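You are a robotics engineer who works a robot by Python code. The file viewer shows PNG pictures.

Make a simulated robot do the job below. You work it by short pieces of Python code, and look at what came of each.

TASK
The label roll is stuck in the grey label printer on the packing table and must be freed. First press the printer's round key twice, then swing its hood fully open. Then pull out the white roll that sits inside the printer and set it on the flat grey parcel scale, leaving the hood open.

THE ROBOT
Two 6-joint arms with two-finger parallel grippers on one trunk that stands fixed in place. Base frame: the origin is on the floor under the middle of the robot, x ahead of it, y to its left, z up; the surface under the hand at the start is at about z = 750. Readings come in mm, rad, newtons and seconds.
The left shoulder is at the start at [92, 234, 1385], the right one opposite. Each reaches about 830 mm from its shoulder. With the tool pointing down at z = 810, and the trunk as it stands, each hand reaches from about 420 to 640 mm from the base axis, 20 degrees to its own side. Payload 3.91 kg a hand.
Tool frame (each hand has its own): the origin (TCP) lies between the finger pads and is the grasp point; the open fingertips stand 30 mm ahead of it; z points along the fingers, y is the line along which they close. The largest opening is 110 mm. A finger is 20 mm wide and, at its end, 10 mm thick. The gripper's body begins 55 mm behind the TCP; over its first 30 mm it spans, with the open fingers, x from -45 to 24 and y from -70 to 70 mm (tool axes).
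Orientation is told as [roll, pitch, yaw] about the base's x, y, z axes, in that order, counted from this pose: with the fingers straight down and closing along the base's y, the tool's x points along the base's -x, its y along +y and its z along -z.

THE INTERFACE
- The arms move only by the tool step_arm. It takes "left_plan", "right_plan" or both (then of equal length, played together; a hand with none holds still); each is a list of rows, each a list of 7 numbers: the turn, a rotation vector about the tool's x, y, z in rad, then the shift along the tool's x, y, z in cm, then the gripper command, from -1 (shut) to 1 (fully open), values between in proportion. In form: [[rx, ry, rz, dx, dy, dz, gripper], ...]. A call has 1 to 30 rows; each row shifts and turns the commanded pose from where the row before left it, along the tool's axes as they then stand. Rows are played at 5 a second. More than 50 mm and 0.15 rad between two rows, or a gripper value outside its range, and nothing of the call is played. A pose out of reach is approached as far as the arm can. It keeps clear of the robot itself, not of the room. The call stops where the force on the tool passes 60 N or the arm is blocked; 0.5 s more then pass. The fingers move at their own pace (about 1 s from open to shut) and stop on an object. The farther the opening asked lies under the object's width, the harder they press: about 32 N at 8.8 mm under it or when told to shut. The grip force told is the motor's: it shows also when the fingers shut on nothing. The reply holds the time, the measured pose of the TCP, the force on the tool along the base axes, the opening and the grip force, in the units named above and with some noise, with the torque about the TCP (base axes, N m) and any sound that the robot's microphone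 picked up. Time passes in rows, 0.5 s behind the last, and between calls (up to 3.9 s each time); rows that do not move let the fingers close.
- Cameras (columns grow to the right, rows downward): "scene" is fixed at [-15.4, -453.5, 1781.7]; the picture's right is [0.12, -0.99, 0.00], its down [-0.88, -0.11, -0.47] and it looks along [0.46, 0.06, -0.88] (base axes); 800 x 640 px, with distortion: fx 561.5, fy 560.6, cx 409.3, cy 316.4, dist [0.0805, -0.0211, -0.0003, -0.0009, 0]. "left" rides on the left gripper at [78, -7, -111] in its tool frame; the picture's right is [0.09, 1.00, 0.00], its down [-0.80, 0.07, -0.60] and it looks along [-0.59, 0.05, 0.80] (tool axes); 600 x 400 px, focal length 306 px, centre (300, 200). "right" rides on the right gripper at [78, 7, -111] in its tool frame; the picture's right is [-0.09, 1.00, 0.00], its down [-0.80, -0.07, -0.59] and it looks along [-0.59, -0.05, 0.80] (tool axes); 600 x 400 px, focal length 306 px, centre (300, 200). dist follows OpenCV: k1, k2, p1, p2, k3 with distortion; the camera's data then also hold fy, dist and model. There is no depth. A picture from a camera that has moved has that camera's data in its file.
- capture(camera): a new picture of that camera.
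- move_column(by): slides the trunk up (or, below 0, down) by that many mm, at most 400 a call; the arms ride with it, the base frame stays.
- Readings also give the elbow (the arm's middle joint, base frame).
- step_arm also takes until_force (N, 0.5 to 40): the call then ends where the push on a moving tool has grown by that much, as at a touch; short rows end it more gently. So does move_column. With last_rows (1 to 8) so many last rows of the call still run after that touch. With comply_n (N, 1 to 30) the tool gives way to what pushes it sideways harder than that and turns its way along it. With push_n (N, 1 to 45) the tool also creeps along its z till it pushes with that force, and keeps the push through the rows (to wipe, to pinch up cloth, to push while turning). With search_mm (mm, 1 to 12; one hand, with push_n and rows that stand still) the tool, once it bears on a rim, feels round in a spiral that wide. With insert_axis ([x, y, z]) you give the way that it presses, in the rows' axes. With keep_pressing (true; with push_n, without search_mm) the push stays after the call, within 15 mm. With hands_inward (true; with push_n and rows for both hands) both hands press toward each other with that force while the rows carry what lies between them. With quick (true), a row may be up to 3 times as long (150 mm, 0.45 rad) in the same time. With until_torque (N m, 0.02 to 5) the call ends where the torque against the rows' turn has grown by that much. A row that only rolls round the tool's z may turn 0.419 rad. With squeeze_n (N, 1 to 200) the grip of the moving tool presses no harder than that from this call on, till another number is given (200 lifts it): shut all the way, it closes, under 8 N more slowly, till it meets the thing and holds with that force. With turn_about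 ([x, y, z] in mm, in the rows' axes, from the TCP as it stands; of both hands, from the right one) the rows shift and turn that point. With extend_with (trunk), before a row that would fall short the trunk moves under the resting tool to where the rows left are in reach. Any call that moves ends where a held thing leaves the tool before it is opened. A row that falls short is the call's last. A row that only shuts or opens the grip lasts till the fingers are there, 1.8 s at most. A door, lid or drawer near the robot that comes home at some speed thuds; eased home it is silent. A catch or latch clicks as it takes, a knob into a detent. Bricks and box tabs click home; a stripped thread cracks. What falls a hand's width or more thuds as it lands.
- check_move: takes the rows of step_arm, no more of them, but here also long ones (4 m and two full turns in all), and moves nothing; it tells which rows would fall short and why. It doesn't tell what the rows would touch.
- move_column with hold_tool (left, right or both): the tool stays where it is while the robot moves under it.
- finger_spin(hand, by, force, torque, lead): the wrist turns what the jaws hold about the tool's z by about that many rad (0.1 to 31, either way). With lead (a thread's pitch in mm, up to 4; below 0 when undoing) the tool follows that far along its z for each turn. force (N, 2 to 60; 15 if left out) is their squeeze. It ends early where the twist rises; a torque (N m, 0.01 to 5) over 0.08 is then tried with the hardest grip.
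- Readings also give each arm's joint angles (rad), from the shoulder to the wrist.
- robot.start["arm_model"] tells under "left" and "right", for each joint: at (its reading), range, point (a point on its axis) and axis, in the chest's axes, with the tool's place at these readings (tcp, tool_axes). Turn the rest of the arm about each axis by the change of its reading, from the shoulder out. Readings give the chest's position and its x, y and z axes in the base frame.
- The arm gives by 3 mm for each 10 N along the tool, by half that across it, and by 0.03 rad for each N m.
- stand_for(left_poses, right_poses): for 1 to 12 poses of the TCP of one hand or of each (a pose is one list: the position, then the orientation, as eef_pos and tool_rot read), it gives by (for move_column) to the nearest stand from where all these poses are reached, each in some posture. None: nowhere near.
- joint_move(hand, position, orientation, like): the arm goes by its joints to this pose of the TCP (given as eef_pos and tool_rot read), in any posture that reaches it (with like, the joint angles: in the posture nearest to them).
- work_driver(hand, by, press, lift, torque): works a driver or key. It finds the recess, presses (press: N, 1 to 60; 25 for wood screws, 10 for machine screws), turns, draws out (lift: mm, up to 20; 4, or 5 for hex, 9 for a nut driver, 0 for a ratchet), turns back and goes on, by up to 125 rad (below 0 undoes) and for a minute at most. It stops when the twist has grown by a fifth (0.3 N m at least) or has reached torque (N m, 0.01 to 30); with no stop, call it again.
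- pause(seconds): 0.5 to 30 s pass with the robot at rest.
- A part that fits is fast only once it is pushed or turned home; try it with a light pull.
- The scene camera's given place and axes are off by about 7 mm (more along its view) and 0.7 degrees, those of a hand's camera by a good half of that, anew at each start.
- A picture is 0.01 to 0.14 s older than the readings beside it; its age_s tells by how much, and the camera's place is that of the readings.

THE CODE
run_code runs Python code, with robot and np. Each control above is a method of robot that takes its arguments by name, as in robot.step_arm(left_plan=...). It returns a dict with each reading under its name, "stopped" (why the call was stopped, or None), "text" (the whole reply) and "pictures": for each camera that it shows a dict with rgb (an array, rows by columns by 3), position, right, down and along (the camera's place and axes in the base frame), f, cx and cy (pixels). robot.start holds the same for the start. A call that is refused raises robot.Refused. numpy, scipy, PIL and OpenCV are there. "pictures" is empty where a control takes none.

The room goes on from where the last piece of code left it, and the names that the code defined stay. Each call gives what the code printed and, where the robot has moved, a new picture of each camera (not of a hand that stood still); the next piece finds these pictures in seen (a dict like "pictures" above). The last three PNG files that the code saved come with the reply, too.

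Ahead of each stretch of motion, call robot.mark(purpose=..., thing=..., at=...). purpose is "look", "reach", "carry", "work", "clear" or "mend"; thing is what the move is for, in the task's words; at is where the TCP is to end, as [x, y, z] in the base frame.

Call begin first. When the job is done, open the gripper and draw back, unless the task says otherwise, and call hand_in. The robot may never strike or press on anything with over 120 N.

Request:
begin()

```text
The code runs in /workdir/runs/start0.
time: 0.0
left_eef_pos: [642.1, 234.6, 930.8]
left_tool_rot: [0.0, 0.001, -0.002]
left_contact_force: [0.3, 0.1, 0.1]
left_torque: [-0.01, 0.02, -0.01]
left_gripper_width: 110.1
left_grip_force: 0.1
left_joint angles: [0.766, 0.136, 0.0, 0.808, 0.168, -1.555, 0.079]
left_elbow: [347.9, 256.9, 1145.2]
right_eef_pos: [338.5, -369.5, 1185.5]
right_tool_rot: [0.001, -0.001, 0.0]
right_contact_force: [-0.3, 0.1, 0.0]
right_torque: [-0.03, 0.01, 0.0]
right_gripper_width: 110.1
right_grip_force: 0.1
right_joint angles: [-0.545, 2.494, 0.0, 2.334, 1.894, -0.545, 0.712]
right_elbow: [198.9, -458.1, 1618.9]
trunk travel left (down, up): [-875.0, 65.0]
chest position: [6.6, -1.3, 1379.8]
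chest axes: [[1.0, 0.0002, -0.004], [-0.0002, 1.0, 0.001], [0.004, -0.001, 1.0]]
at 0 s; pictures: scene, right, left
```

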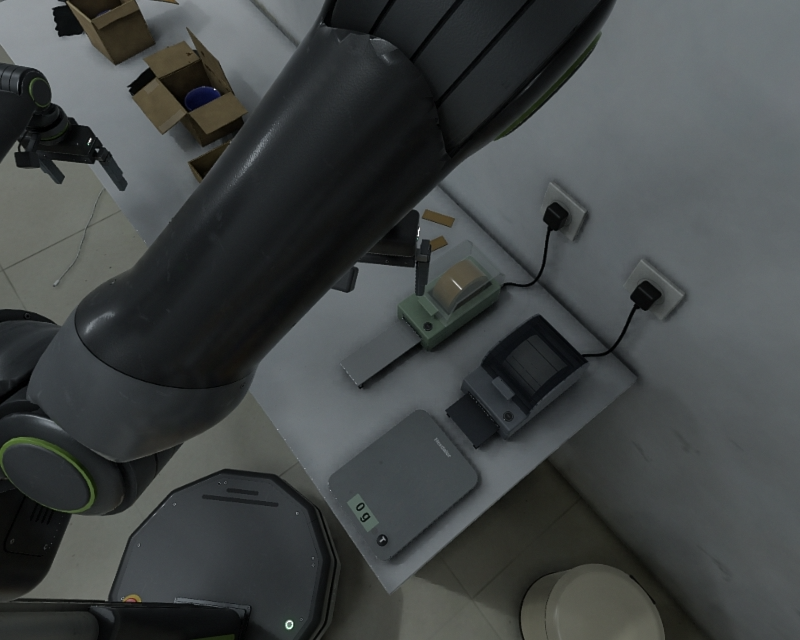

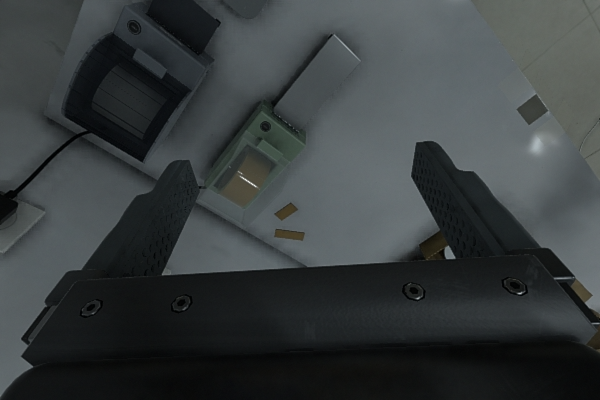

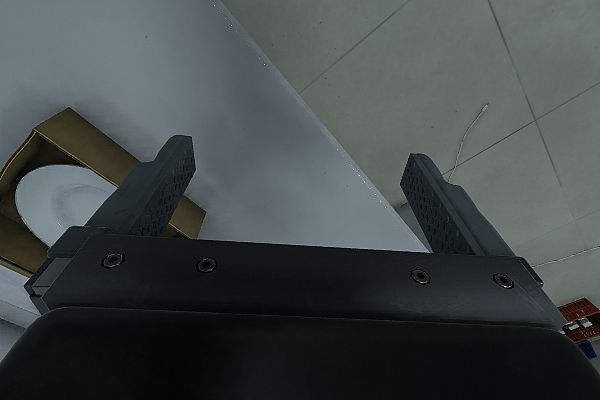

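```python
import numpy as np, cv2
from PIL import Image
print(robot.start.keys())
for k,v in robot.start['pictures'].items():
    print(k,{a:b for a,b in v.items() if a!='rgb'})
print(robot.start['arm_model'])
def crop(p,box,s,name,gam=0.65):
    im=p['rgb'] if isinstance(p,dict) else p
    x0,y0,x1,y1=box
    c=im[y0:y1,x0:x1].astype(np.float32)/255
    c=np.clip(c**gam*1.15,0,1)
    c=cv2.resize((c*255).astype(np.uint8),None,fx=s,fy=s,interpolation=cv2.INTER_CUBIC)
    Image.fromarray(c).save(name)
P0=robot.start['pictures']
crop(P0['scene'],(420,290,620,470),5,'a.png')
crop(P0['right'],(30,0,250,180),5,'b.png')
```

```text
dict_keys(['stopped', 'text', 'time', 'left_eef_pos', 'left_tool_rot', 'left_contact_force', 'left_torque', 'left_gripper_width', 'left_grip_force', 'left_joint angles', 'left_elbow', 'right_eef_pos', 'right_tool_rot', 'right_contact_force', 'right_torque', 'right_gripper_width', 'right_grip_force', 'right_joint angles', 'right_elbow', 'trunk travel left (down, up)', 'chest position', 'chest axes', 'pictures', 'arm_model'])
scene {'position': array([ -15.4, -453.5, 1781.7]), 'right': array([ 0.1246, -0.9922,  0.    ]), 'down': array([-0.8779, -0.1102, -0.466 ]), 'along': array([ 0.4624,  0.0581, -0.8848]), 'f': 561.5, 'cx': 409.3, 'cy': 316.4, 'fy': 560.6, 'dist': array([ 0.0805, -0.0211, -0.0003, -0.0009,  0.    ]), 'model': 'radial', 'age_s': 0.105}
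right {'position': array([ 259.4, -362.7, 1296.4]), 'right': array([8.760e-02, 9.962e-01, 2.000e-04]), 'down': array([ 0.801 , -0.0707,  0.5945]), 'along': array([ 0.5922, -0.0519, -0.8041]), 'f': 305.7, 'cx': 300.0, 'cy': 200.0, 'age_s': 0.122}
left {'position': array([ 562.7,  226.6, 1041.7]), 'right': array([-0.0884,  0.9961,  0.0016]), 'down': array([0.8017, 0.0702, 0.5936]), 'along': array([ 0.5912,  0.0537, -0.8047]), 'f': 305.7, 'cx': 300.0, 'cy': 200.0, 'age_s': 0.102}
{'left': {'at': [0.7669, 0.13701, 0.0, 0.80791, 0.1679, -1.55544, 0.07802], 'range': [[-1.15192, 2.96706], [-0.40143, 2.56563], [0.0, 0.0], [0.03491, 2.51327], [-2.86234, 2.86234], [-2.00713, 2.00713], [-3.00197, 3.00197]], 'point': [[74.4, 166.4, 0.3], [86.4, 235.2, 5.0], [159.1, 242.2, -70.4], [343.1, 255.2, -232.9], [435.7, 251.3, -253.4], [632.3, 236.1, -255.0], [632.7, 236.0, -310.0]], 'axis': [[0.001, -0.9692, -0.2464], [0.7173, -0.171, 0.6754], [0.0, 0.0, 0.0], [-0.0776, -0.983, -0.1665], [-0.997, 0.0773, 0.0081], [-0.0773, -0.997, 0.0006], [-0.0072, 0.0011, 1.0]], 'slides': [False, False, False, False, False, False, False], 'tcp': [633.7, 235.9, -445.0], 'tool_axes': [[-1.0, -0.0006, -0.0072], [-0.0006, 1.0, -0.0011], [0.0072, -0.0011, -1.0]]}, 'right': {'at': [-0.54454, 2.49495, 0.0, 2.33281, 1.89386, -0.54489, 0.7114], 'range': [[-1.15192, 2.96706], [-0.40143, 2.56563], [0.0, 0.0], [0.03491, 2.51327], [-2.86234, 2.86234], [-2.00713, 2.00713], [-3.00197, 3.00197]], 'point': [[74.4, -163.6, 0.7], [65.4, -233.0, 3.1], [99.1, -298.6, 77.9], [194.8, -454.1, 242.5], [248.3, -433.5, 166.8], [326.9, -366.9, -1.3], [327.4, -366.9, -56.3]], 'axis': [[-0.001, -0.9687, 0.2484], [-0.8573, 0.1287, 0.4984], [0.0, 0.0, 0.0], [0.4028, 0.7706, 0.4939], [0.399, 0.3378, -0.8525], [0.6533, -0.7571, 0.0057], [0.0077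, -0.0009, -1.0]], 'slides': [False, False, False, False, False, False, False], 'tcp': [328.4, -367.1, -191.3], 'tool_axes': [[-1.0, -0.0006, -0.0077], [-0.0006, 1.0, -0.0009], [0.0077, -0.0009, -1.0]]}}
at 0 s; pictures: a.png, b.png
```

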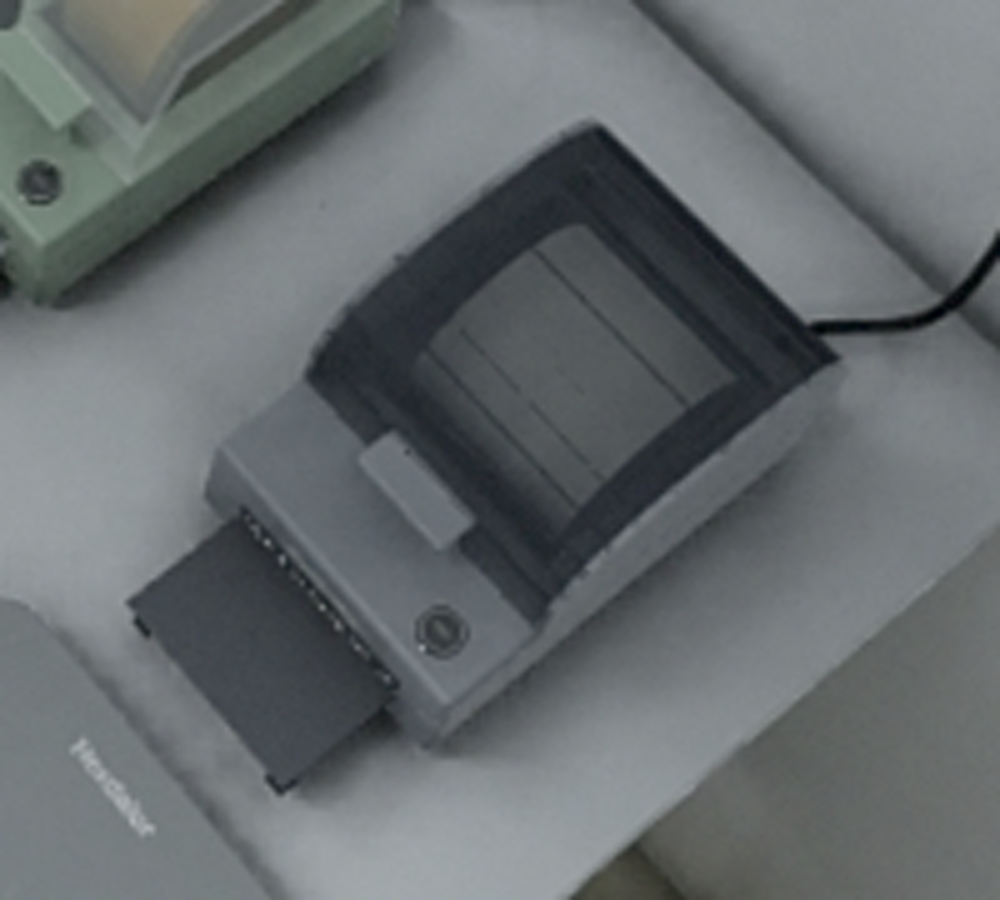

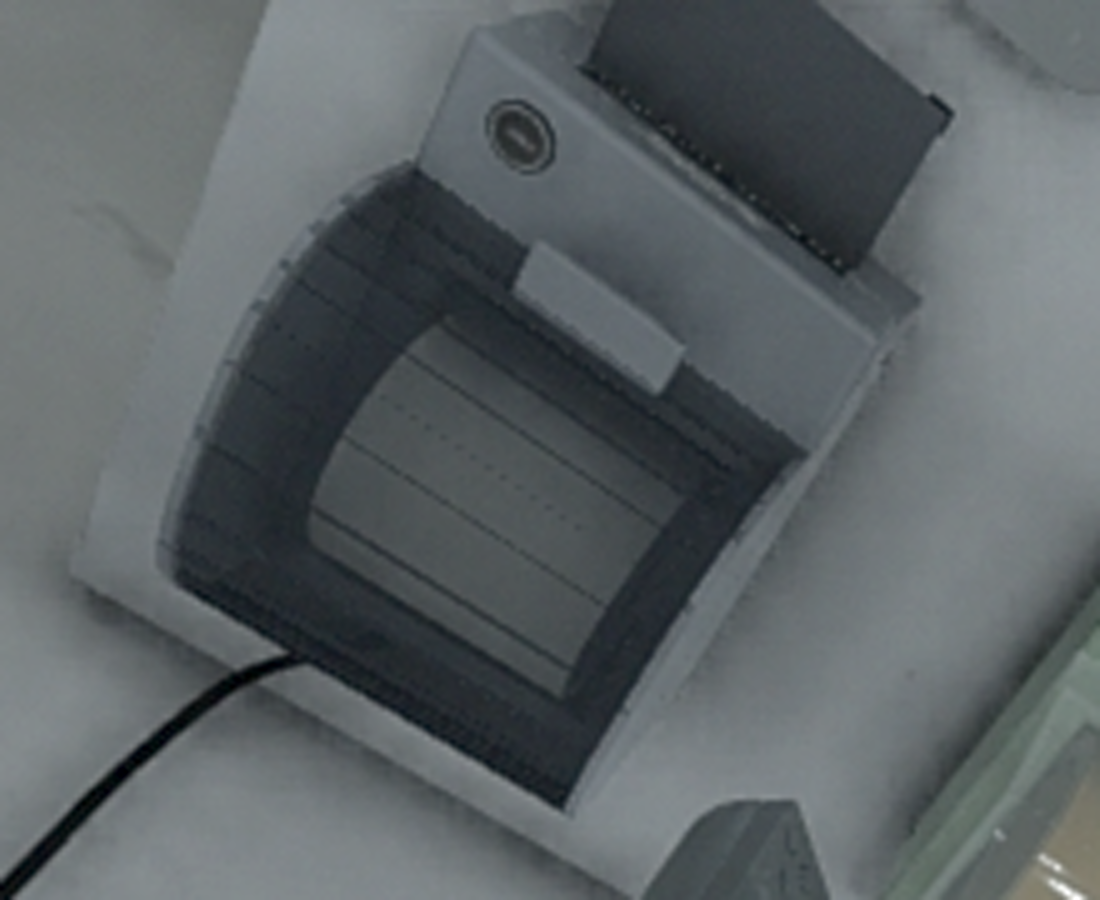

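```python
from scipy.spatial.transform import Rotation as Rot
np.set_printoptions(precision=3,suppress=True,linewidth=150)
def ray(p,u,v):
    f=p['f']; fy=p.get('fy',f)
    if 'dist' in p and p['dist'] is not None:
        K=np.array([[f,0,p['cx']],[0,fy,p['cy']],[0,0,1]])
        x,y=cv2.undistortPoints(np.array([[[u,v]]],float),K,np.array(p['dist'],float))[0,0]
    else: x=(u-p['cx'])/f; y=(v-p['cy'])/fy
    d=np.array(p['along'])+x*np.array(p['right'])+y*np.array(p['down'])
    return np.array(p['position'],float),d/np.linalg.norm(d)
def onz(p,u,v,z):
    o,d=ray(p,u,v); return o+d*(z-o[2])/d[2]
def tri(*obs):
    A=np.zeros((3,3));b=np.zeros(3);R=[]
    for p,u,v in obs:
        o,d=ray(p,u,v);M=np.eye(3)-np.outer(d,d);A+=M;b+=M@o;R.append((o,M))
    X=np.linalg.solve(A,b)
    return X,[round(float(np.linalg.norm(M@(X-o))),1) for o,M in R]
def proj(p,X):
    X=np.array(X,float)-np.array(p['position']);z=X@np.array(p['along']);x=X@np.array(p['right'])/z;y=X@np.array(p['down'])/z
    if 'dist' in p and p['dist'] is not None:
        k1,k2,p1,p2,k3=p['dist'];r=x*x+y*y;s=1+k1*r+k2*r*r+k3*r**3
        x,y=x*s+2*p1*x*y+p2*(r+2*x*x),y*s+p1*(r+2*y*y)+2*p2*x*y
    return np.array([p['cx']+p['f']*x,p['cy']+p.get('fy',p['f'])*y])
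S=P0['scene'];R0=P0['right']
def s5(u,v): return (S,420+(u+.5)/5-.5,290+(v+.5)/5-.5)
def r5(u,v): return (R0,30+(u+.5)/5-.5,(v+.5)/5-.5)
pts={'key':((441,631),(520,136)),
'tab_fr':((440,550),(537,240)),'tab_fl':((359,459),(685,349)),'tab_br':((476,521),(513,288)),'tab_bl':((393,431),(660,395)),
'deck_fr':((446,706),(478,30)),'deck_fl':((221,446),(873,342)),'deck_br':((538,627),(417,165)),'deck_bl':((306,379),(808,452)),
'hood_br':((838,360),(178,582)),'hood_bl':((596,122),(566,812)),
'tray_fl':((130,605),(950,115)),'roll_fl':((412,365),(690,495)),}
for k,(a,b) in pts.items(): print(k,*tri(s5(*a),r5(*b)))
for k,uv in {'tabcorner_far':(637,377),'tabcorner_near':(390,593),'sc1':(420,408),'sc2':(482,478),'sc3':(390,562),'sc4':(327,482)}.items(): print(k,onz(S,*uv,750),onz(S,*uv,780))
print(tri((S,637,377),r5(72,575)))
print(tri((S,428,326),(R0,265,126)))
```

```text
key [ 297.473 -580.57   853.241] [3.7, 3.7]
tab_fr [ 318.93  -576.506  872.281] [3.9, 3.9]
tab_fl [ 347.374 -547.497  873.991] [4.0, 4.0]
tab_br [ 330.103 -587.872  871.904] [4.7, 4.7]
tab_bl [ 358.648 -558.438  873.795] [4.5, 4.5]
deck_fr [ 274.197 -584.354  846.811] [3.2, 3.2]
deck_fl [ 351.358 -500.997  863.321] [3.2, 3.2]
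deck_br [ 303.167 -613.059  848.908] [5.2, 5.2]
deck_bl [ 380.343 -528.702  859.938] [4.4, 4.4]
hood_br [ 396.229 -706.315  885.073] [7.3, 7.3]
hood_bl [ 475.455 -623.154  889.795] [7.9, 7.9]
tray_fl [ 303.532 -476.005  826.823] [2.3, 2.3]
roll_fl [ 389.475 -565.527  860.822] [4.8, 4.8]
tabcorner_far [ 446.643 -841.241  750.   ] [ 433.207 -829.966  780.   ]
tabcorner_near [  14.784 -418.236  750.   ] [  13.906 -419.261  780.   ]
sc1 [ 329.944 -430.697  750.   ] [ 319.902 -431.36   780.   ]
sc2 [ 214.792 -555.901  750.   ] [ 208.099 -552.923  780.   ]
sc3 [  59.56  -411.751  750.   ] [  57.38  -412.965  780.   ]
sc4 [ 173.62  -281.841  750.   ] [ 168.124 -286.832  780.   ]
(array([ 422.942, -825.105,  784.289]), [7.9, 7.9])
(array([ 429.454, -428.44 ,  892.538]), [4.8, 4.8])
at 0 s; pictures: none, as the robot has not moved
```

```python
RZ=np.diag([-1.,1,-1])
def Rof(rpy): return Rot.from_euler('xyz',rpy).as_matrix()@RZ
def rpyof(R): return Rot.from_matrix(R@RZ.T).as_euler('xyz')
last=robot.start
def cur(h='right'): return np.array(last[h+'_eef_pos'],float),Rof(last[h+'_tool_rot'])
def rows_from(poses,p,R):
    rows=[]
    for (q,Q,g) in poses:
        rv=Rot.from_matrix(R.T@Q).as_rotvec(); d=R.T@(q-p)/10
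        rows.append([*map(float,rv),*map(float,d),float(g)]); p,R=q,Q
    return rows
def seg(p,R,q,Q,g0,g1=None,step=30,rstep=0.1,n=None,ease=True):
    if g1 is None: g1=g0
    q=np.array(q,float)
    rv=Rot.from_matrix(R.T@Q).as_rotvec()
    if n is None: n=int(np.ceil(max(np.linalg.norm(q-p)/step,np.linalg.norm(rv)/rstep,1)*(1.3 if ease else 1)))
    out=[]
    for i in range(1,n+1):
        t=i/n; s=(0.45*t+0.55*(0.5-0.5*np.cos(np.pi*t))) if ease else t
        out.append((p+(q-p)*s,R@Rot.from_rotvec(rv*s).as_matrix(),g0+(g1-g0)*t))
    return out
def show(r,h='right'):
    print('t',r['time'],'stopped',r['stopped'])
    for k in ['eef_pos','tool_rot','contact_force','torque','gripper_width','grip_force','joint angles','elbow']: print(' ',k,r[h+'_'+k])
def gcmd(w): return w/55-1
yaw=np.radians(-43)
for z in (810,830,850): print(onz(*r5(520,136),z), onz(*s5(441,631),z))
print(onz(*r5(72,575),750))
p,R=cur()
Q=Rof([0,0,yaw])
rows=rows_from(seg(p,R,[302,-588,990],Q,1),p,R)
print(len(rows)); print(robot.check_move(right_plan=rows)['text'])
print(robot.stand_for(right_poses=[[302,-590,850,0,0,yaw],[390,-630,830,0,0,yaw],[470,-700,1020,0,0,yaw],[190,-420,820,0,0,yaw],[335,-570,850,0,-0.9,yaw]]))
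```

```text
[ 298.062 -598.902  810.   ] [ 315.36  -588.836  810.   ]
[ 296.472 -589.189  830.   ] [ 308.552 -586.05   830.   ]
[ 294.882 -579.477  850.   ] [ 301.744 -583.265  850.   ]
[ 425.556 -850.562  750.   ]
13
right hand would fall short: row 9, 10, 11, 12, 13 (row 9: joint 1 at its end (1 is at the shoulder); short by 5.0 mm and 0.017 rad; another posture of the arm reaches the last pose; with extend_with the robot looks for a place from which the rows are in reach)
{'stopped': None, 'text': 'by: None', 'by': None, 'pictures': {}}
at 0 s; pictures: scene
```

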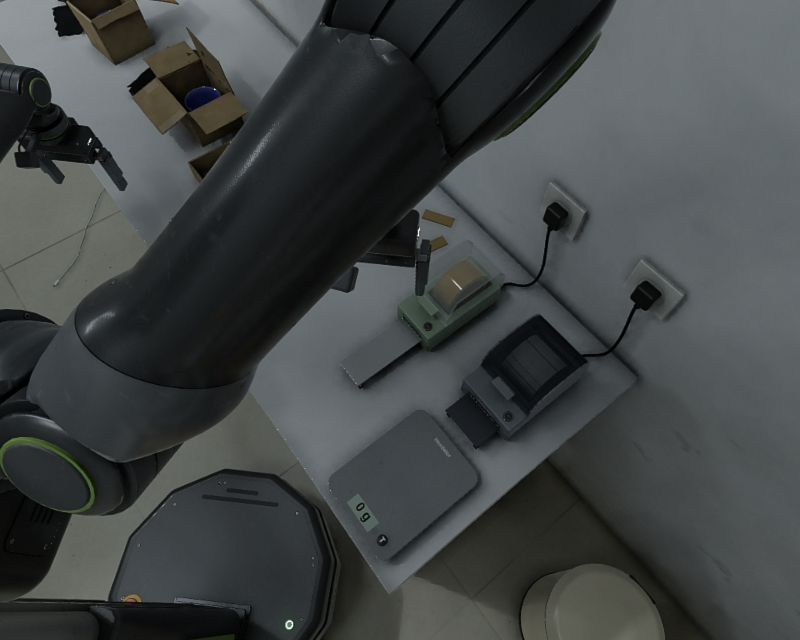

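```python
from scipy.optimize import least_squares
AM=robot.start['arm_model']
CH=np.array(robot.start['chest position']);CA=np.array(robot.start['chest axes']).T
def fk(q,h='right',dz=0,allp=False):
    m=AM[h];Rr=np.eye(3);t=np.zeros(3);ps=[]
    for i in range(7):
        a=np.array(m['axis'][i]);pt=np.array(m['point'][i])
        ps.append(CH+[0,0,dz]+CA@(Rr@pt+t))
        if i==2: continue
        Ri=Rot.from_rotvec(a/np.linalg.norm(a)*(q[i]-m['at'][i])).as_matrix()
        t=Rr@(pt-Ri@pt)+t;Rr=Rr@Ri
    p=CH+[0,0,dz]+CA@(Rr@np.array(m['tcp'])+t);R=CA@Rr@np.array(m['tool_axes']).T
    return (p,R,ps) if allp else (p,R)
print(fk(robot.start['right_joint angles'],allp=True))
IDX=[0,1,3,4,5,6]
def ik1(p,R,q0,h='right',dz=0):
    rg=np.array(AM[h]['range'])[IDX]
    def f(x):
        q=np.zeros(7);q[IDX]=x;a,B=fk(q,h,dz)
        return np.r_[(a-p)/200,Rot.from_matrix(R.T@B).as_rotvec()]
    x0=np.clip(np.array(q0)[IDX],rg[:,0]+1e-4,rg[:,1]-1e-4)
    s=least_squares(f,x0,bounds=(rg[:,0],rg[:,1]),max_nfev=60)
    q=np.zeros(7);q[IDX]=s.x
    return q,np.linalg.norm(s.fun)
def ikall(p,R,h='right',dz=0,n=25):
    rg=np.array(AM[h]['range']);rs=np.random.RandomState(0);out=[]
    for i in range(n):
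        q,e=ik1(np.array(p,float),R,rs.uniform(rg[:,0],rg[:,1]),h,dz)
        if e<2e-3 and not any(np.abs(q-o).max()<0.05 for o in out): out.append(q)
    return out
for dz in (0,-150,-300):
  print('dz',dz)
  for name,pp in {'hover':[302,-588,990],'key':[302,-590,855],'roll':[390,-630,830],'top':[450,-690,1020],'scale':[190,-420,820]}.items():
    for q in ikall(pp,Q,dz=dz,n=14): print(' ',name,q,fk(q,dz=dz,allp=True)[2][3].round())
```

```text
(array([ 333.685, -367.854, 1186.551]), array([[-1.   , -0.   ,  0.002],
       [-0.   ,  1.   ,  0.001],
       [-0.002,  0.001, -1.   ]]), [array([  81.036, -164.886, 1380.039]), array([  72.052, -234.289, 1382.409]), array([ 106.05 , -300.038, 1456.945]), array([ 202.4  , -455.873, 1620.849]), array([ 255.499, -435.089, 1544.916]), array([ 333.205, -368.087, 1376.558]), array([ 333.41 , -367.962, 1321.556])])
dz 0
  hover [-0.354  1.254  0.     1.651 -1.898  1.253 -2.402] [  29. -566. 1277.]
  hover [-0.354  1.255  0.     1.651  1.245 -1.253  0.74 ] [  29. -566. 1277.]
  key [-0.176  0.868  0.     1.287 -2.21   1.223 -2.665] [  48. -502. 1155.]
  key [-0.176  0.869  0.     1.287  0.932 -1.223  0.477] [  48. -502. 1155.]
  roll [ 0.239  0.776  0.     0.695 -2.304  1.177 -2.957] [ 176. -477. 1143.]
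  roll [ 0.238  0.776  0.     0.697  0.838 -1.178  0.185] [ 176. -477. 1143.]
  top [ 0.431  1.029  0.     0.791 -2.223  1.54  -2.935] [ 211. -527. 1231.]
  top [ 0.43   1.029  0.     0.793  0.919 -1.54   0.207] [ 210. -527. 1231.]
  scale [-0.53   0.542  0.     1.797 -2.614  1.252 -2.405] [ -80. -406. 1117.]
  scale [-0.53   0.543  0.     1.798  0.528 -1.252  0.737] [ -80. -406. 1117.]
dz -150
  key [-0.379  1.315  0.     1.671 -1.844  1.229 -2.386] [  31. -572. 1147.]
  key [-0.38   1.316  0.     1.671  1.298 -1.229  0.756] [  31. -572. 1147.]
  roll [ 0.06   1.053  0.     1.252 -2.082  1.472 -2.653] [ 117. -539. 1058.]
  roll [ 0.06   1.054  0.     1.253  1.06  -1.471  0.489] [ 117. -539. 1059.]
  top [ 0.497  1.234  0.     1.    -2.08   1.818 -2.818] [ 199. -557. 1148.]
  top [ 0.495  1.235  0.     1.001  1.063 -1.818  0.324] [ 199. -557. 1148.]
  scale [-0.669  1.008  0.     2.258 -2.337  1.347 -1.976] [ -72. -520. 1088.]
  scale [-0.67   1.01   0.     2.258  0.805 -1.346  1.167] [ -72. -520. 1088.]
dz -300
  roll [ 0.017  1.408  0.     1.461 -1.734  1.569 -2.495] [ 104. -580. 1024.]
  roll [ 0.015  1.41   0.     1.462  1.409 -1.568  0.647] [ 104. -580. 1024.]
  roll [-1.06   2.323  0.     1.397 -0.469  0.714 -2.953] [ 223. -514. 1227.]
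at 0 s; pictures: none, as the robot has not moved
```

```python
q0=np.array(robot.start['right_joint angles'])
hov=np.array([298,-583,975.])
q1,e=ik1(hov,Q,[-0.354,1.255,0,1.651,1.245,-1.253,0.74]);print(q1,e)
for t in np.linspace(0,1,9):
    a,B,ps=fk(q0+(q1-q0)*t,allp=True);print(a.round(),rpyof(B),ps[3].round())
print(onz(S,637,377,750),onz(S,440,190,750),onz(S,270,25,750))
```

```text
[-0.35   1.205  0.     1.647  1.197 -1.259  0.735] 1.6591333341610334e-09
[ 334. -368. 1187.] [ 0.001 -0.002  0.   ] [ 202. -456. 1621.]
[ 355. -401. 1183.] [ 0.009 -0.07  -0.055] [ 175. -496. 1592.]
[ 369. -438. 1176.] [ 0.014 -0.124 -0.127] [ 148. -529. 1557.]
[ 376. -476. 1162.] [ 0.019 -0.161 -0.215] [ 121. -555. 1515.]
[ 374. -513. 1140.] [ 0.024 -0.178 -0.316] [  96. -573. 1469.]
[ 365. -545. 1110.] [ 0.027 -0.171 -0.425] [  73. -583. 1419.]
[ 348. -570. 1072.] [ 0.026 -0.139 -0.537] [  54. -584. 1366.]
[ 325. -583. 1026.] [ 0.018 -0.082 -0.647] [  37. -577. 1313.]
[ 298. -583.  975.] [-0.   -0.   -0.75] [  25. -560. 1261.]
[ 446.643 -841.241  750.   ] [ 865.67  -415.449  750.   ] [1381.456  110.022  750.   ]
at 0 s; pictures: none, as the robot has not moved
```

```python
hov=np.array([290,-540,965.])
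q1,e=ik1(hov,Q,q1);print(q1,e)
robot.mark(purpose='reach',thing="the printer's round key",at=[297,-588,870])
last=robot.joint_move(hand='right',position=hov.tolist(),orientation=[0,0,float(yaw)],like=q1.tolist())
show(last);print(last['text'])
```

```text
[-0.374  1.137  0.     1.779  1.093 -1.3    0.851] 1.4604137714519834e-09
t 3.8 stopped None
  eef_pos [290.5, -539.8, 964.5]
  tool_rot [0.001, -0.001, -0.753]
  contact_force [0.1, 0.0, -0.2]
  torque [0.01, -0.04, 0.02]
  gripper_width 110.1
  grip_force 0.0
  joint angles [-0.387, 1.147, 0.0, 1.794, 1.096, -1.288, 0.866]
  elbow [11.7, -555.5, 1244.1]
time: 3.8
left_eef_pos: [642.0, 234.5, 931.0]
left_tool_rot: [0.002, 0.001, -0.002]
left_contact_force: [-0.8, 0.2, 0.1]
left_torque: [0.02, -0.02, 0.02]
left_gripper_width: 110.1
left_grip_force: 0.0
left_joint angles: [0.771, 0.138, 0.0, 0.799, 0.169, -1.553, 0.077]
left_elbow: [346.8, 253.6, 1146.5]
right_eef_pos: [290.5, -539.8, 964.5]
right_tool_rot: [0.001, -0.001, -0.753]
right_contact_force: [0.1, 0.0, -0.2]
right_torque: [0.01, -0.04, 0.02]
right_gripper_width: 110.1
right_grip_force: 0.0
right_joint angles: [-0.387, 1.147, 0.0, 1.794, 1.096, -1.288, 0.866]
right_elbow: [11.7, -555.5, 1244.1]
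trunk travel left (down, up): [-875.0, 65.0]
chest position: [4.9, -2.7, 1380.7]
chest axes: [[1.0, 0.0, -0.0033], [0.0, 1.0, 0.0017], [0.0033, -0.0017, 1.0]]
at 4 s; pictures: scene, right
```

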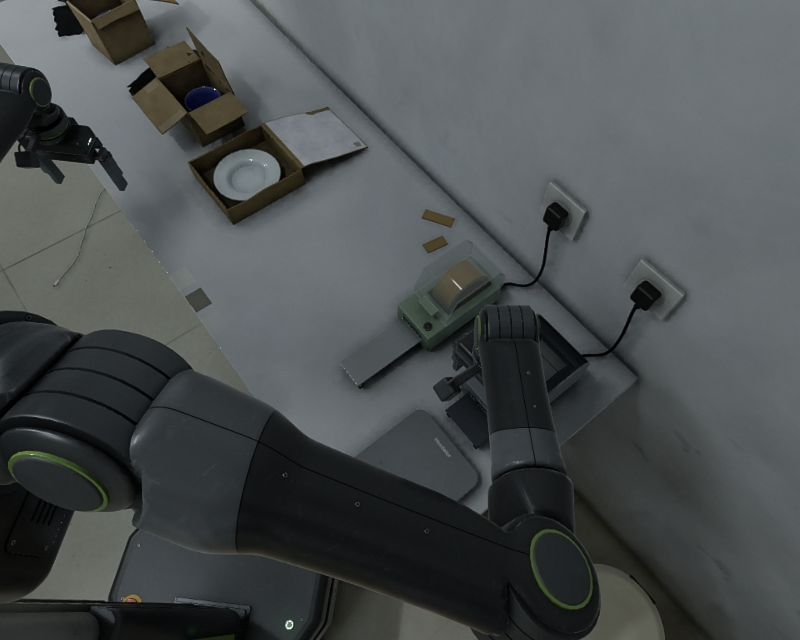

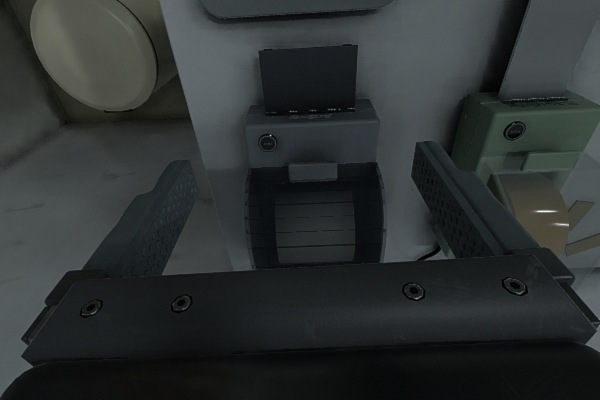

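```python
def cap(cam,n=4):
    ps=[robot.capture(camera=cam)['pictures'][cam] for i in range(n)]
    p=dict(ps[-1]);p['rgb']=np.mean([a['rgb'].astype(np.float32) for a in ps],0)
    for k in ('position','right','down','along'): p[k]=np.mean([a[k] for a in ps],0)
    return p
R1=cap('right');S1=seen['scene']
print({a:b for a,b in R1.items() if a!='rgb'})
crop(R1,(225,90,405,280),6,'a.png',0.5)
crop(R1,(430,70,600,260),5,'b.png',0.5)
crop(R0,(190,80,330,230),6,'c.png',0.6)
```

```text
{'position': array([ 238.4, -480.6, 1075.7]), 'right': array([0.745, 0.667, 0.002]), 'down': array([ 0.535, -0.6  ,  0.595]), 'along': array([ 0.398, -0.442, -0.804]), 'f': 305.7, 'cx': 300.0, 'cy': 200.0, 'age_s': 0.13}
at 4 s; pictures: a.png, b.png, c.png
```

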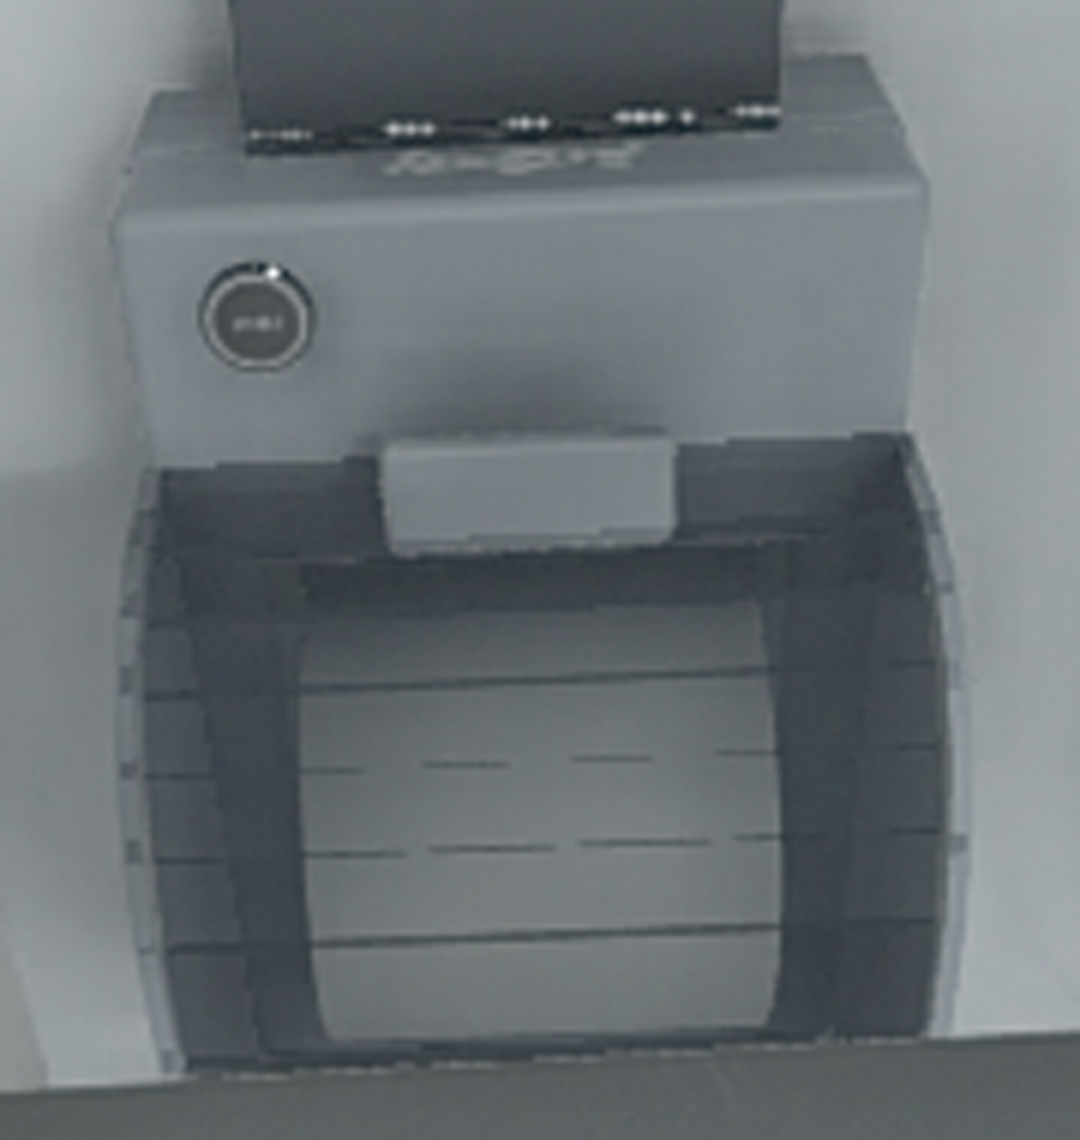

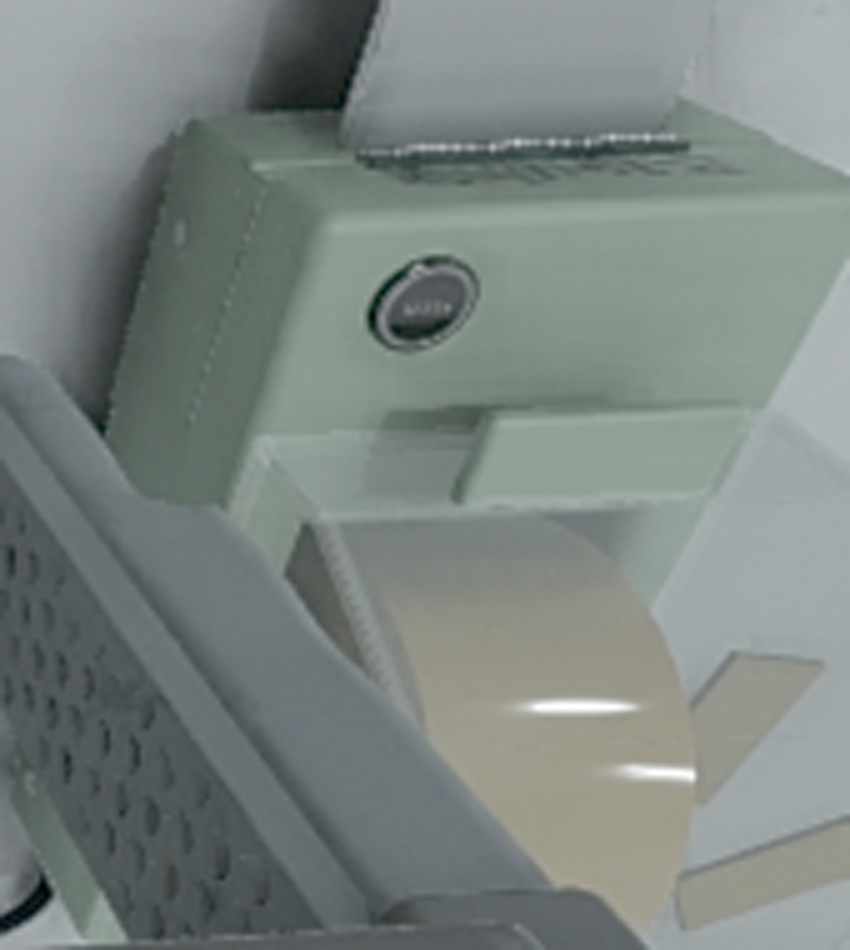

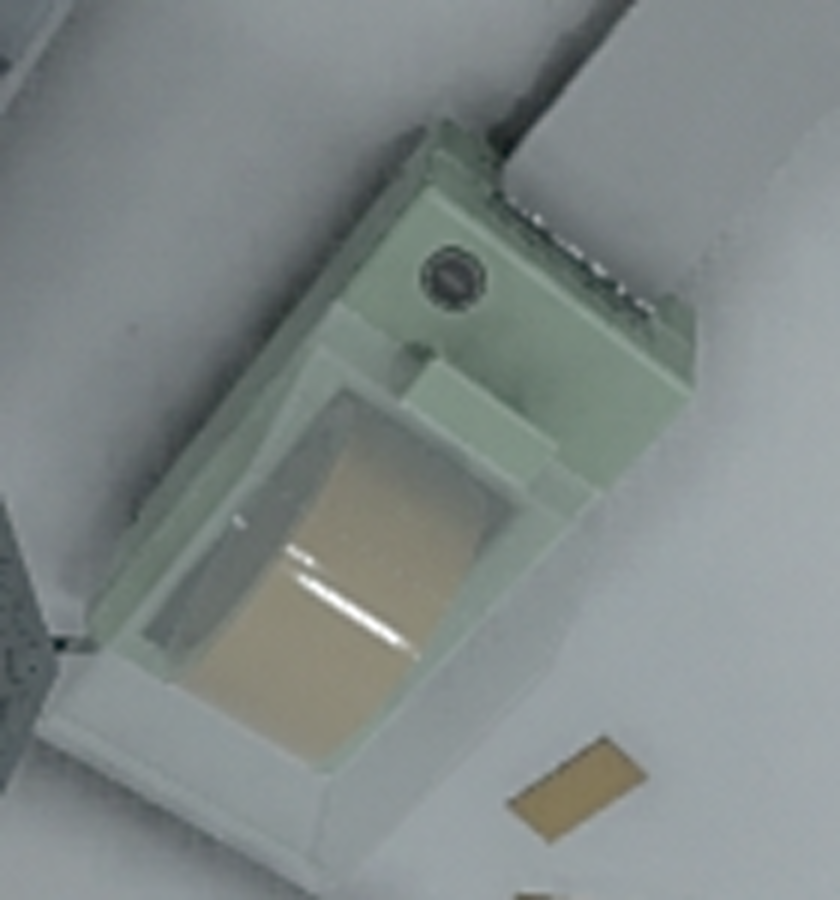

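```python
def mk(p,x0,y0,s): return lambda u,v:(p,x0+(u+.5)/s-.5,y0+(v+.5)/s-.5)
r1=mk(R1,225,90,6)
o1={'key':(258,321),'tab_fr':(383,443),'tab_fl':(675,434),'tab_br':(390,555),'tab_bl':(673,541),'deck_fr':(115,224),'deck_fl':(925,187),'deck_br':(150,470),'deck_bl':(910,433)}
for k,uv in o1.items(): print(k,*tri(r1(*uv),r5(*pts[k][1])),'|',*tri(r1(*uv),s5(*pts[k][0])))
print('bot_fl',tri(r1(865,55),r5(921,296)),onz(*r1(865,55),750),onz(*r1(153,92),750))
print('greenkey',tri(mk(R1,430,70,5)(427,308),mk(R0,190,80,6)(453,281)))
print('scrap',tri(mk(R1,430,70,5)(735,652),mk(R0,190,80,6)(607,736)),tri(mk(R1,430,70,5)(823,661),mk(R0,190,80,6)(648,775)))
print('tray',tri((R1,357.5,44.5),r5(950,115)))
```

```text
key [ 295.981 -586.349  835.32 ] [0.2, 0.2] | [ 296.833 -581.554  850.512] [4.7, 4.7]
tab_fr [ 318.993 -585.845  845.681] [1.1, 1.1] | [ 320.328 -579.663  859.921] [6.3, 6.3]
tab_fl [ 349.453 -556.665  845.017] [0.7, 0.7] | [ 355.742 -554.428  845.667] [6.6, 6.6]
tab_br [ 329.199 -595.103  852.12 ] [0.1, 0.1] | [ 332.926 -592.365  859.144] [6.1, 6.1]
tab_bl [ 360.635 -567.796  847.384] [0.1, 0.1] | [ 367.362 -566.088  847.605] [6.6, 6.6]
deck_fr [ 272.228 -588.367  833.773] [0.0, 0.0] | [ 273.402 -584.52   847.36 ] [3.5, 3.5]
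deck_fl [ 356.644 -510.907  824.633] [0.1, 0.1] | [ 382.461 -511.751  780.484] [6.5, 6.5]
deck_br [ 300.87  -620.727  827.884] [0.1, 0.1] | [ 303.84  -615.64   841.356] [6.4, 6.4]
deck_bl [ 384.984 -537.968  826.926] [0.4, 0.4] | [ 407.2   -540.376  797.063] [6.1, 6.1]
bot_fl (array([ 355.576, -508.746,  772.584]), [0.4, 0.4]) [ 364.616 -511.142  750.   ] [ 274.392 -600.719  750.   ]
greenkey (array([ 453.856, -437.018,  823.611]), [0.1, 0.1])
scrap (array([ 657.045, -417.773,  762.249]), [0.1, 0.1]) (array([ 674.992, -404.308,  763.796]), [0.2, 0.2])
tray (array([ 305.995, -483.231,  790.866]), [0.8, 0.8])
at 4 s; pictures: none, as the robot has not moved
```

```python
for a,b in [((115,224),(925,187)),((150,470),(910,433)),((170,950),(935,922))]:
    d=onz(*r1(*b),825)-onz(*r1(*a),825);print(np.degrees(np.arctan2(d[1],d[0]))-90,np.linalg.norm(d))
for a,b in [((478,30),(873,342)),((417,165),(808,452)),((178,582),(566,812))]:
    d=onz(*r5(*b),825)-onz(*r5(*a),825);print(np.degrees(np.arctan2(d[1],d[0]))-90,np.linalg.norm(d))
yaw=np.radians(-44.5);Q=Rof([0,0,yaw])
p,R=cur()
rows=rows_from(seg(p,R,[296.5,-588,898],Q,0.2,-1,n=7),p,R)
print(robot.check_move(right_plan=rows)['text'])
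last=robot.step_arm(right_plan=rows);show(last)
R2=cap('right');crop(R2,(220,70,460,280),5,'a.png',0.5)
```

```text
-45.45596347652901 116.3042297907308
-45.02068826668389 119.11311319497648
-45.321481367033535 146.16854252977967
-45.87431604041876 117.30848504700495
-45.422581258517326 118.75744734975508
-45.42315243856045 128.84847163102827
every row is in reach
t 5.6 stopped None
  eef_pos [294.6, -588.6, 899.4]
  tool_rot [-0.004, 0.005, -0.768]
  contact_force [0.2, -0.4, 0.1]
  torque [-0.02, -0.01, 0.0]
  gripper_width 0.0
  grip_force 25.1
  joint angles [-0.265, 0.984, 0.0, 1.461, 1.021, -1.258, 0.606]
  elbow [29.1, -528.7, 1190.9]
at 6 s; pictures: scene, right, a.png
```

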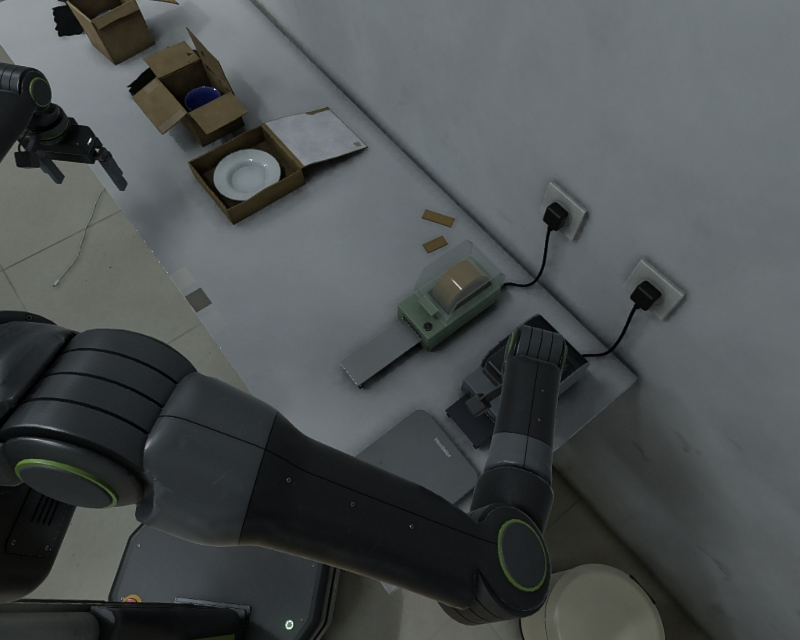

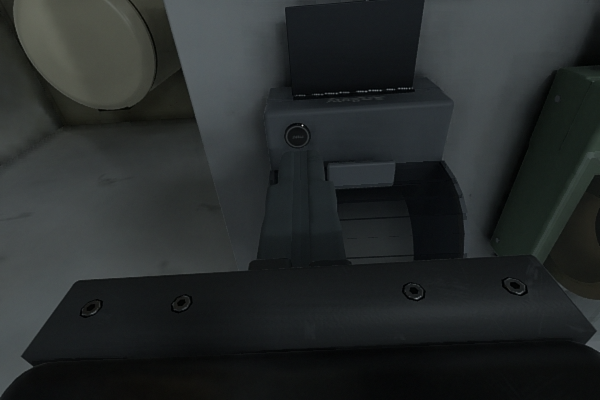

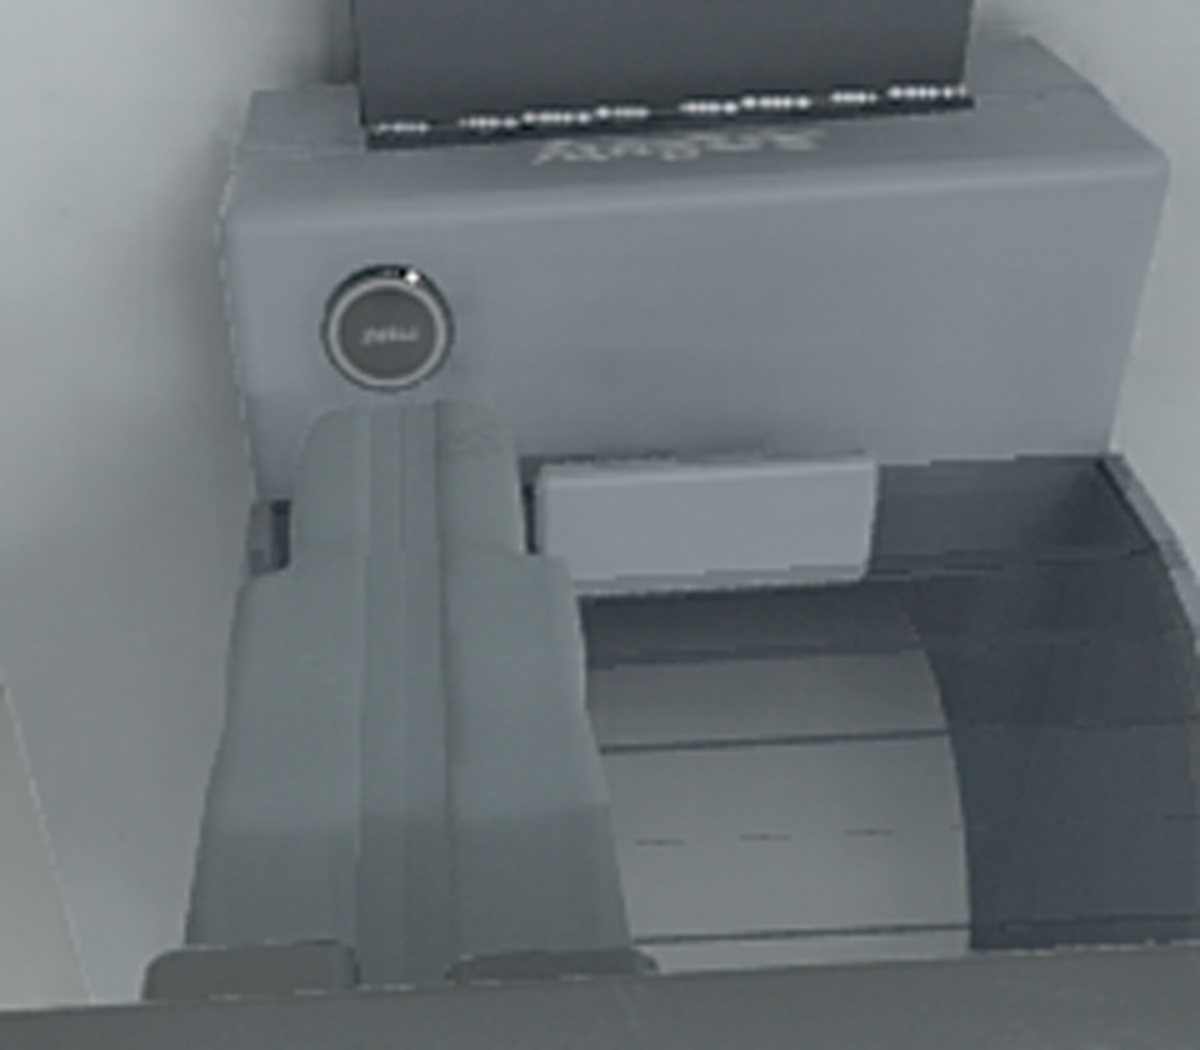

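```python
r2=mk(R2,220,70,5)
o2={'key':(388,334),'tab_fr':(539,470),'tab_fl':(878,457),'tab_bl':(868,578),'deck_fr':(226,226),'deck_fl':(1166,162),'deck_br':(253,502),'deck_bl':(1113,455)}
for k,uv in o2.items(): print(k,*tri(r2(*uv),r1(*o1[k]),r5(*pts[k][1])),'|',*tri(r2(*uv),r1(*o1[k])))
print('bot_fl',tri(r2(1033,37),r1(865,55),r5(921,296)),'bot_fr',tri(r2(253,91),r1(153,92)))
print({a:b for a,b in R2.items() if a!='rgb'})
c=robot.capture(camera='right');print(c['text'])
p,R=cur()
for t in ([10,0,30],[10,10,30],[10,-10,30],[10,0,0],[10,0,-40],[0,0,70]): print(t,(proj(R2,p+R@t)-[220,70]+.5)*5)
p1=np.array([290.5,-539.8,964.5]);Ra=Rof([0.001,-0.001,-0.753])
for t in ([10,55,30],[-10,55,30],[10,-55,30],[-10,-55,30],[24,70,-55],[24,-70,-55]): print(t,proj(R1,p1+Ra@t))
crop(R1,(130,140,230,240),8,'a.png',0.5);crop(R1,(390,120,490,220),8,'b.png',0.5)
```

```text
key [ 298.366 -593.72   822.254] [2.5, 1.9, 1.4] | [ 308.864 -608.837  784.925] [1.0, 1.0]
tab_fr [ 320.771 -590.136  838.687] [1.8, 2.2, 0.7] | [ 329.733 -598.865  816.743] [1.3, 1.3]
tab_fl [ 351.987 -560.385  838.121] [2.1, 2.2, 0.9] | [ 361.049 -564.417  822.506] [1.4, 1.4]
tab_bl [ 363.125 -571.648  841.409] [2.5, 1.6, 1.6] | [ 372.215 -576.614  827.863] [1.4, 1.4]
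deck_fr [ 274.55  -599.789  812.091] [2.5, 1.8, 1.9] | [ 282.629 -620.027  763.135] [0.5, 0.5]
deck_fl [ 359.716 -513.739  816.07 ] [1.9, 2.1, 1.2] | [ 368.675 -514.104  800.382] [0.7, 0.7]
deck_br [ 302.31  -627.171  818.985] [2.6, 1.7, 1.4] | [ 317.571 -657.221  764.997] [1.2, 1.2]
deck_bl [ 388.477 -541.604  819.191] [2.5, 2.4, 1.2] | [ 400.721 -544.372  801.885] [1.4, 1.4]
bot_fl (array([ 359.126, -511.955,  761.326]), [2.3, 2.2, 1.7]) bot_fr (array([ 278.044, -612.48 ,  718.133]), [0.1, 0.1])
{'position': array([ 245.2, -530.1, 1010.2]), 'right': array([ 0.755,  0.655, -0.004]), 'down': array([ 0.531, -0.608,  0.59 ]), 'along': array([ 0.384, -0.448, -0.807]), 'f': 305.7, 'cx': 300.0, 'cy': 200.0, 'age_s': 0.126}
taken
[10, 0, 30] [388.418 358.475]
[10, 10, 30] [488.323 350.361]
[10, -10, 30] [289.192 366.535]
[10, 0, 0] [385.75  514.893]
[10, 0, -40] [380.118 845.128]
[0, 0, 70] [398.296 291.158]
[10, 55, 30] [406.973 134.534]
[-10, 55, 30] [402.505 169.236]
[10, -55, 30] [190.231 152.028]
[-10, -55, 30] [201.075 184.339]
[24, 70, -55] [575.214 223.633]
[24, -70, -55] [ 27.453 258.71 ]
at 6 s; pictures: a.png, b.png
```

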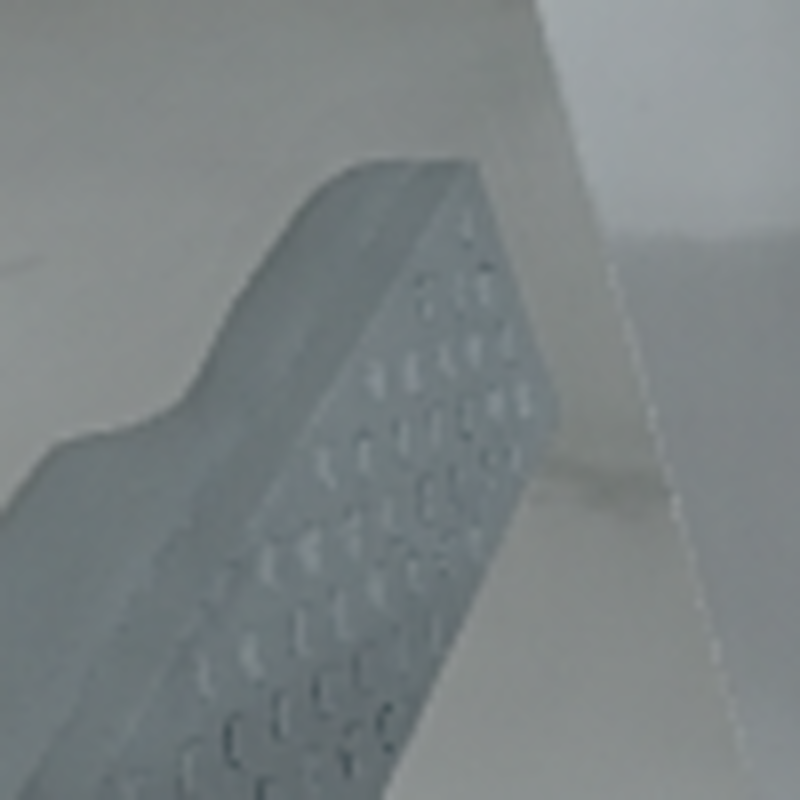

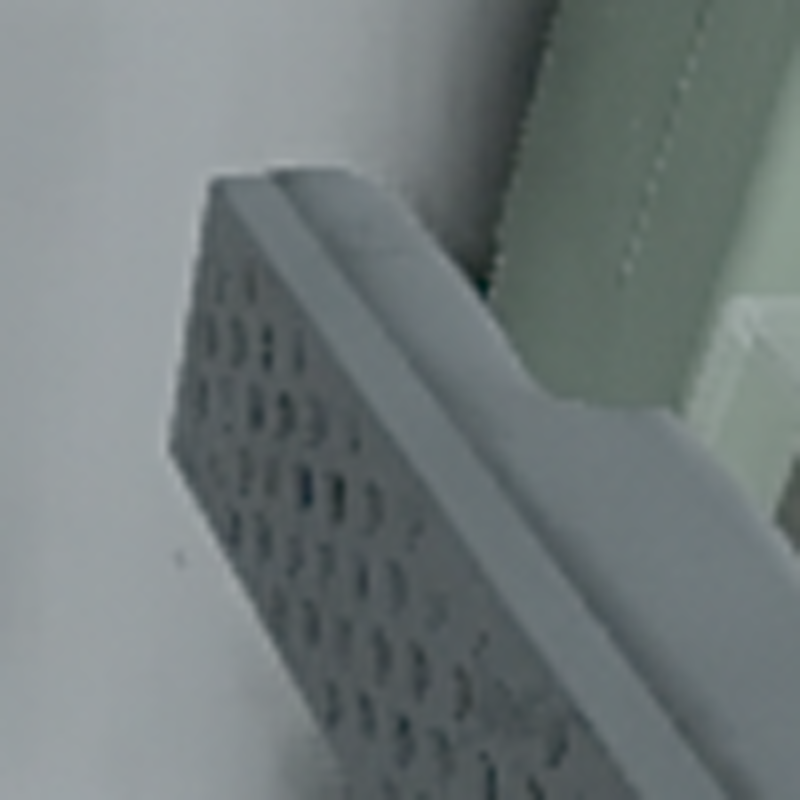

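```python
R2b=cap('right');print({a:b for a,b in R2b.items() if a!='rgb'})
g=lambda p:cv2.cvtColor(p['rgb'].astype(np.float32),cv2.COLOR_RGB2GRAY)
print(cv2.phaseCorrelate(g(R2)[60:146,250:460].astype(np.float64),g(R2b)[60:146,250:460].astype(np.float64)))
crop(R2b,(220,70,460,280),5,'a.png',0.5)
```

```text
{'position': array([ 245.2, -530.1, 1010.2]), 'right': array([ 0.755,  0.655, -0.004]), 'down': array([ 0.531, -0.608,  0.59 ]), 'along': array([ 0.384, -0.448, -0.807]), 'f': 305.7, 'cx': 300.0, 'cy': 200.0, 'age_s': 0.126}
((-0.005263428809541892, -0.0008171543478994181), 1.001383784102093)
at 6 s; pictures: a.png
```

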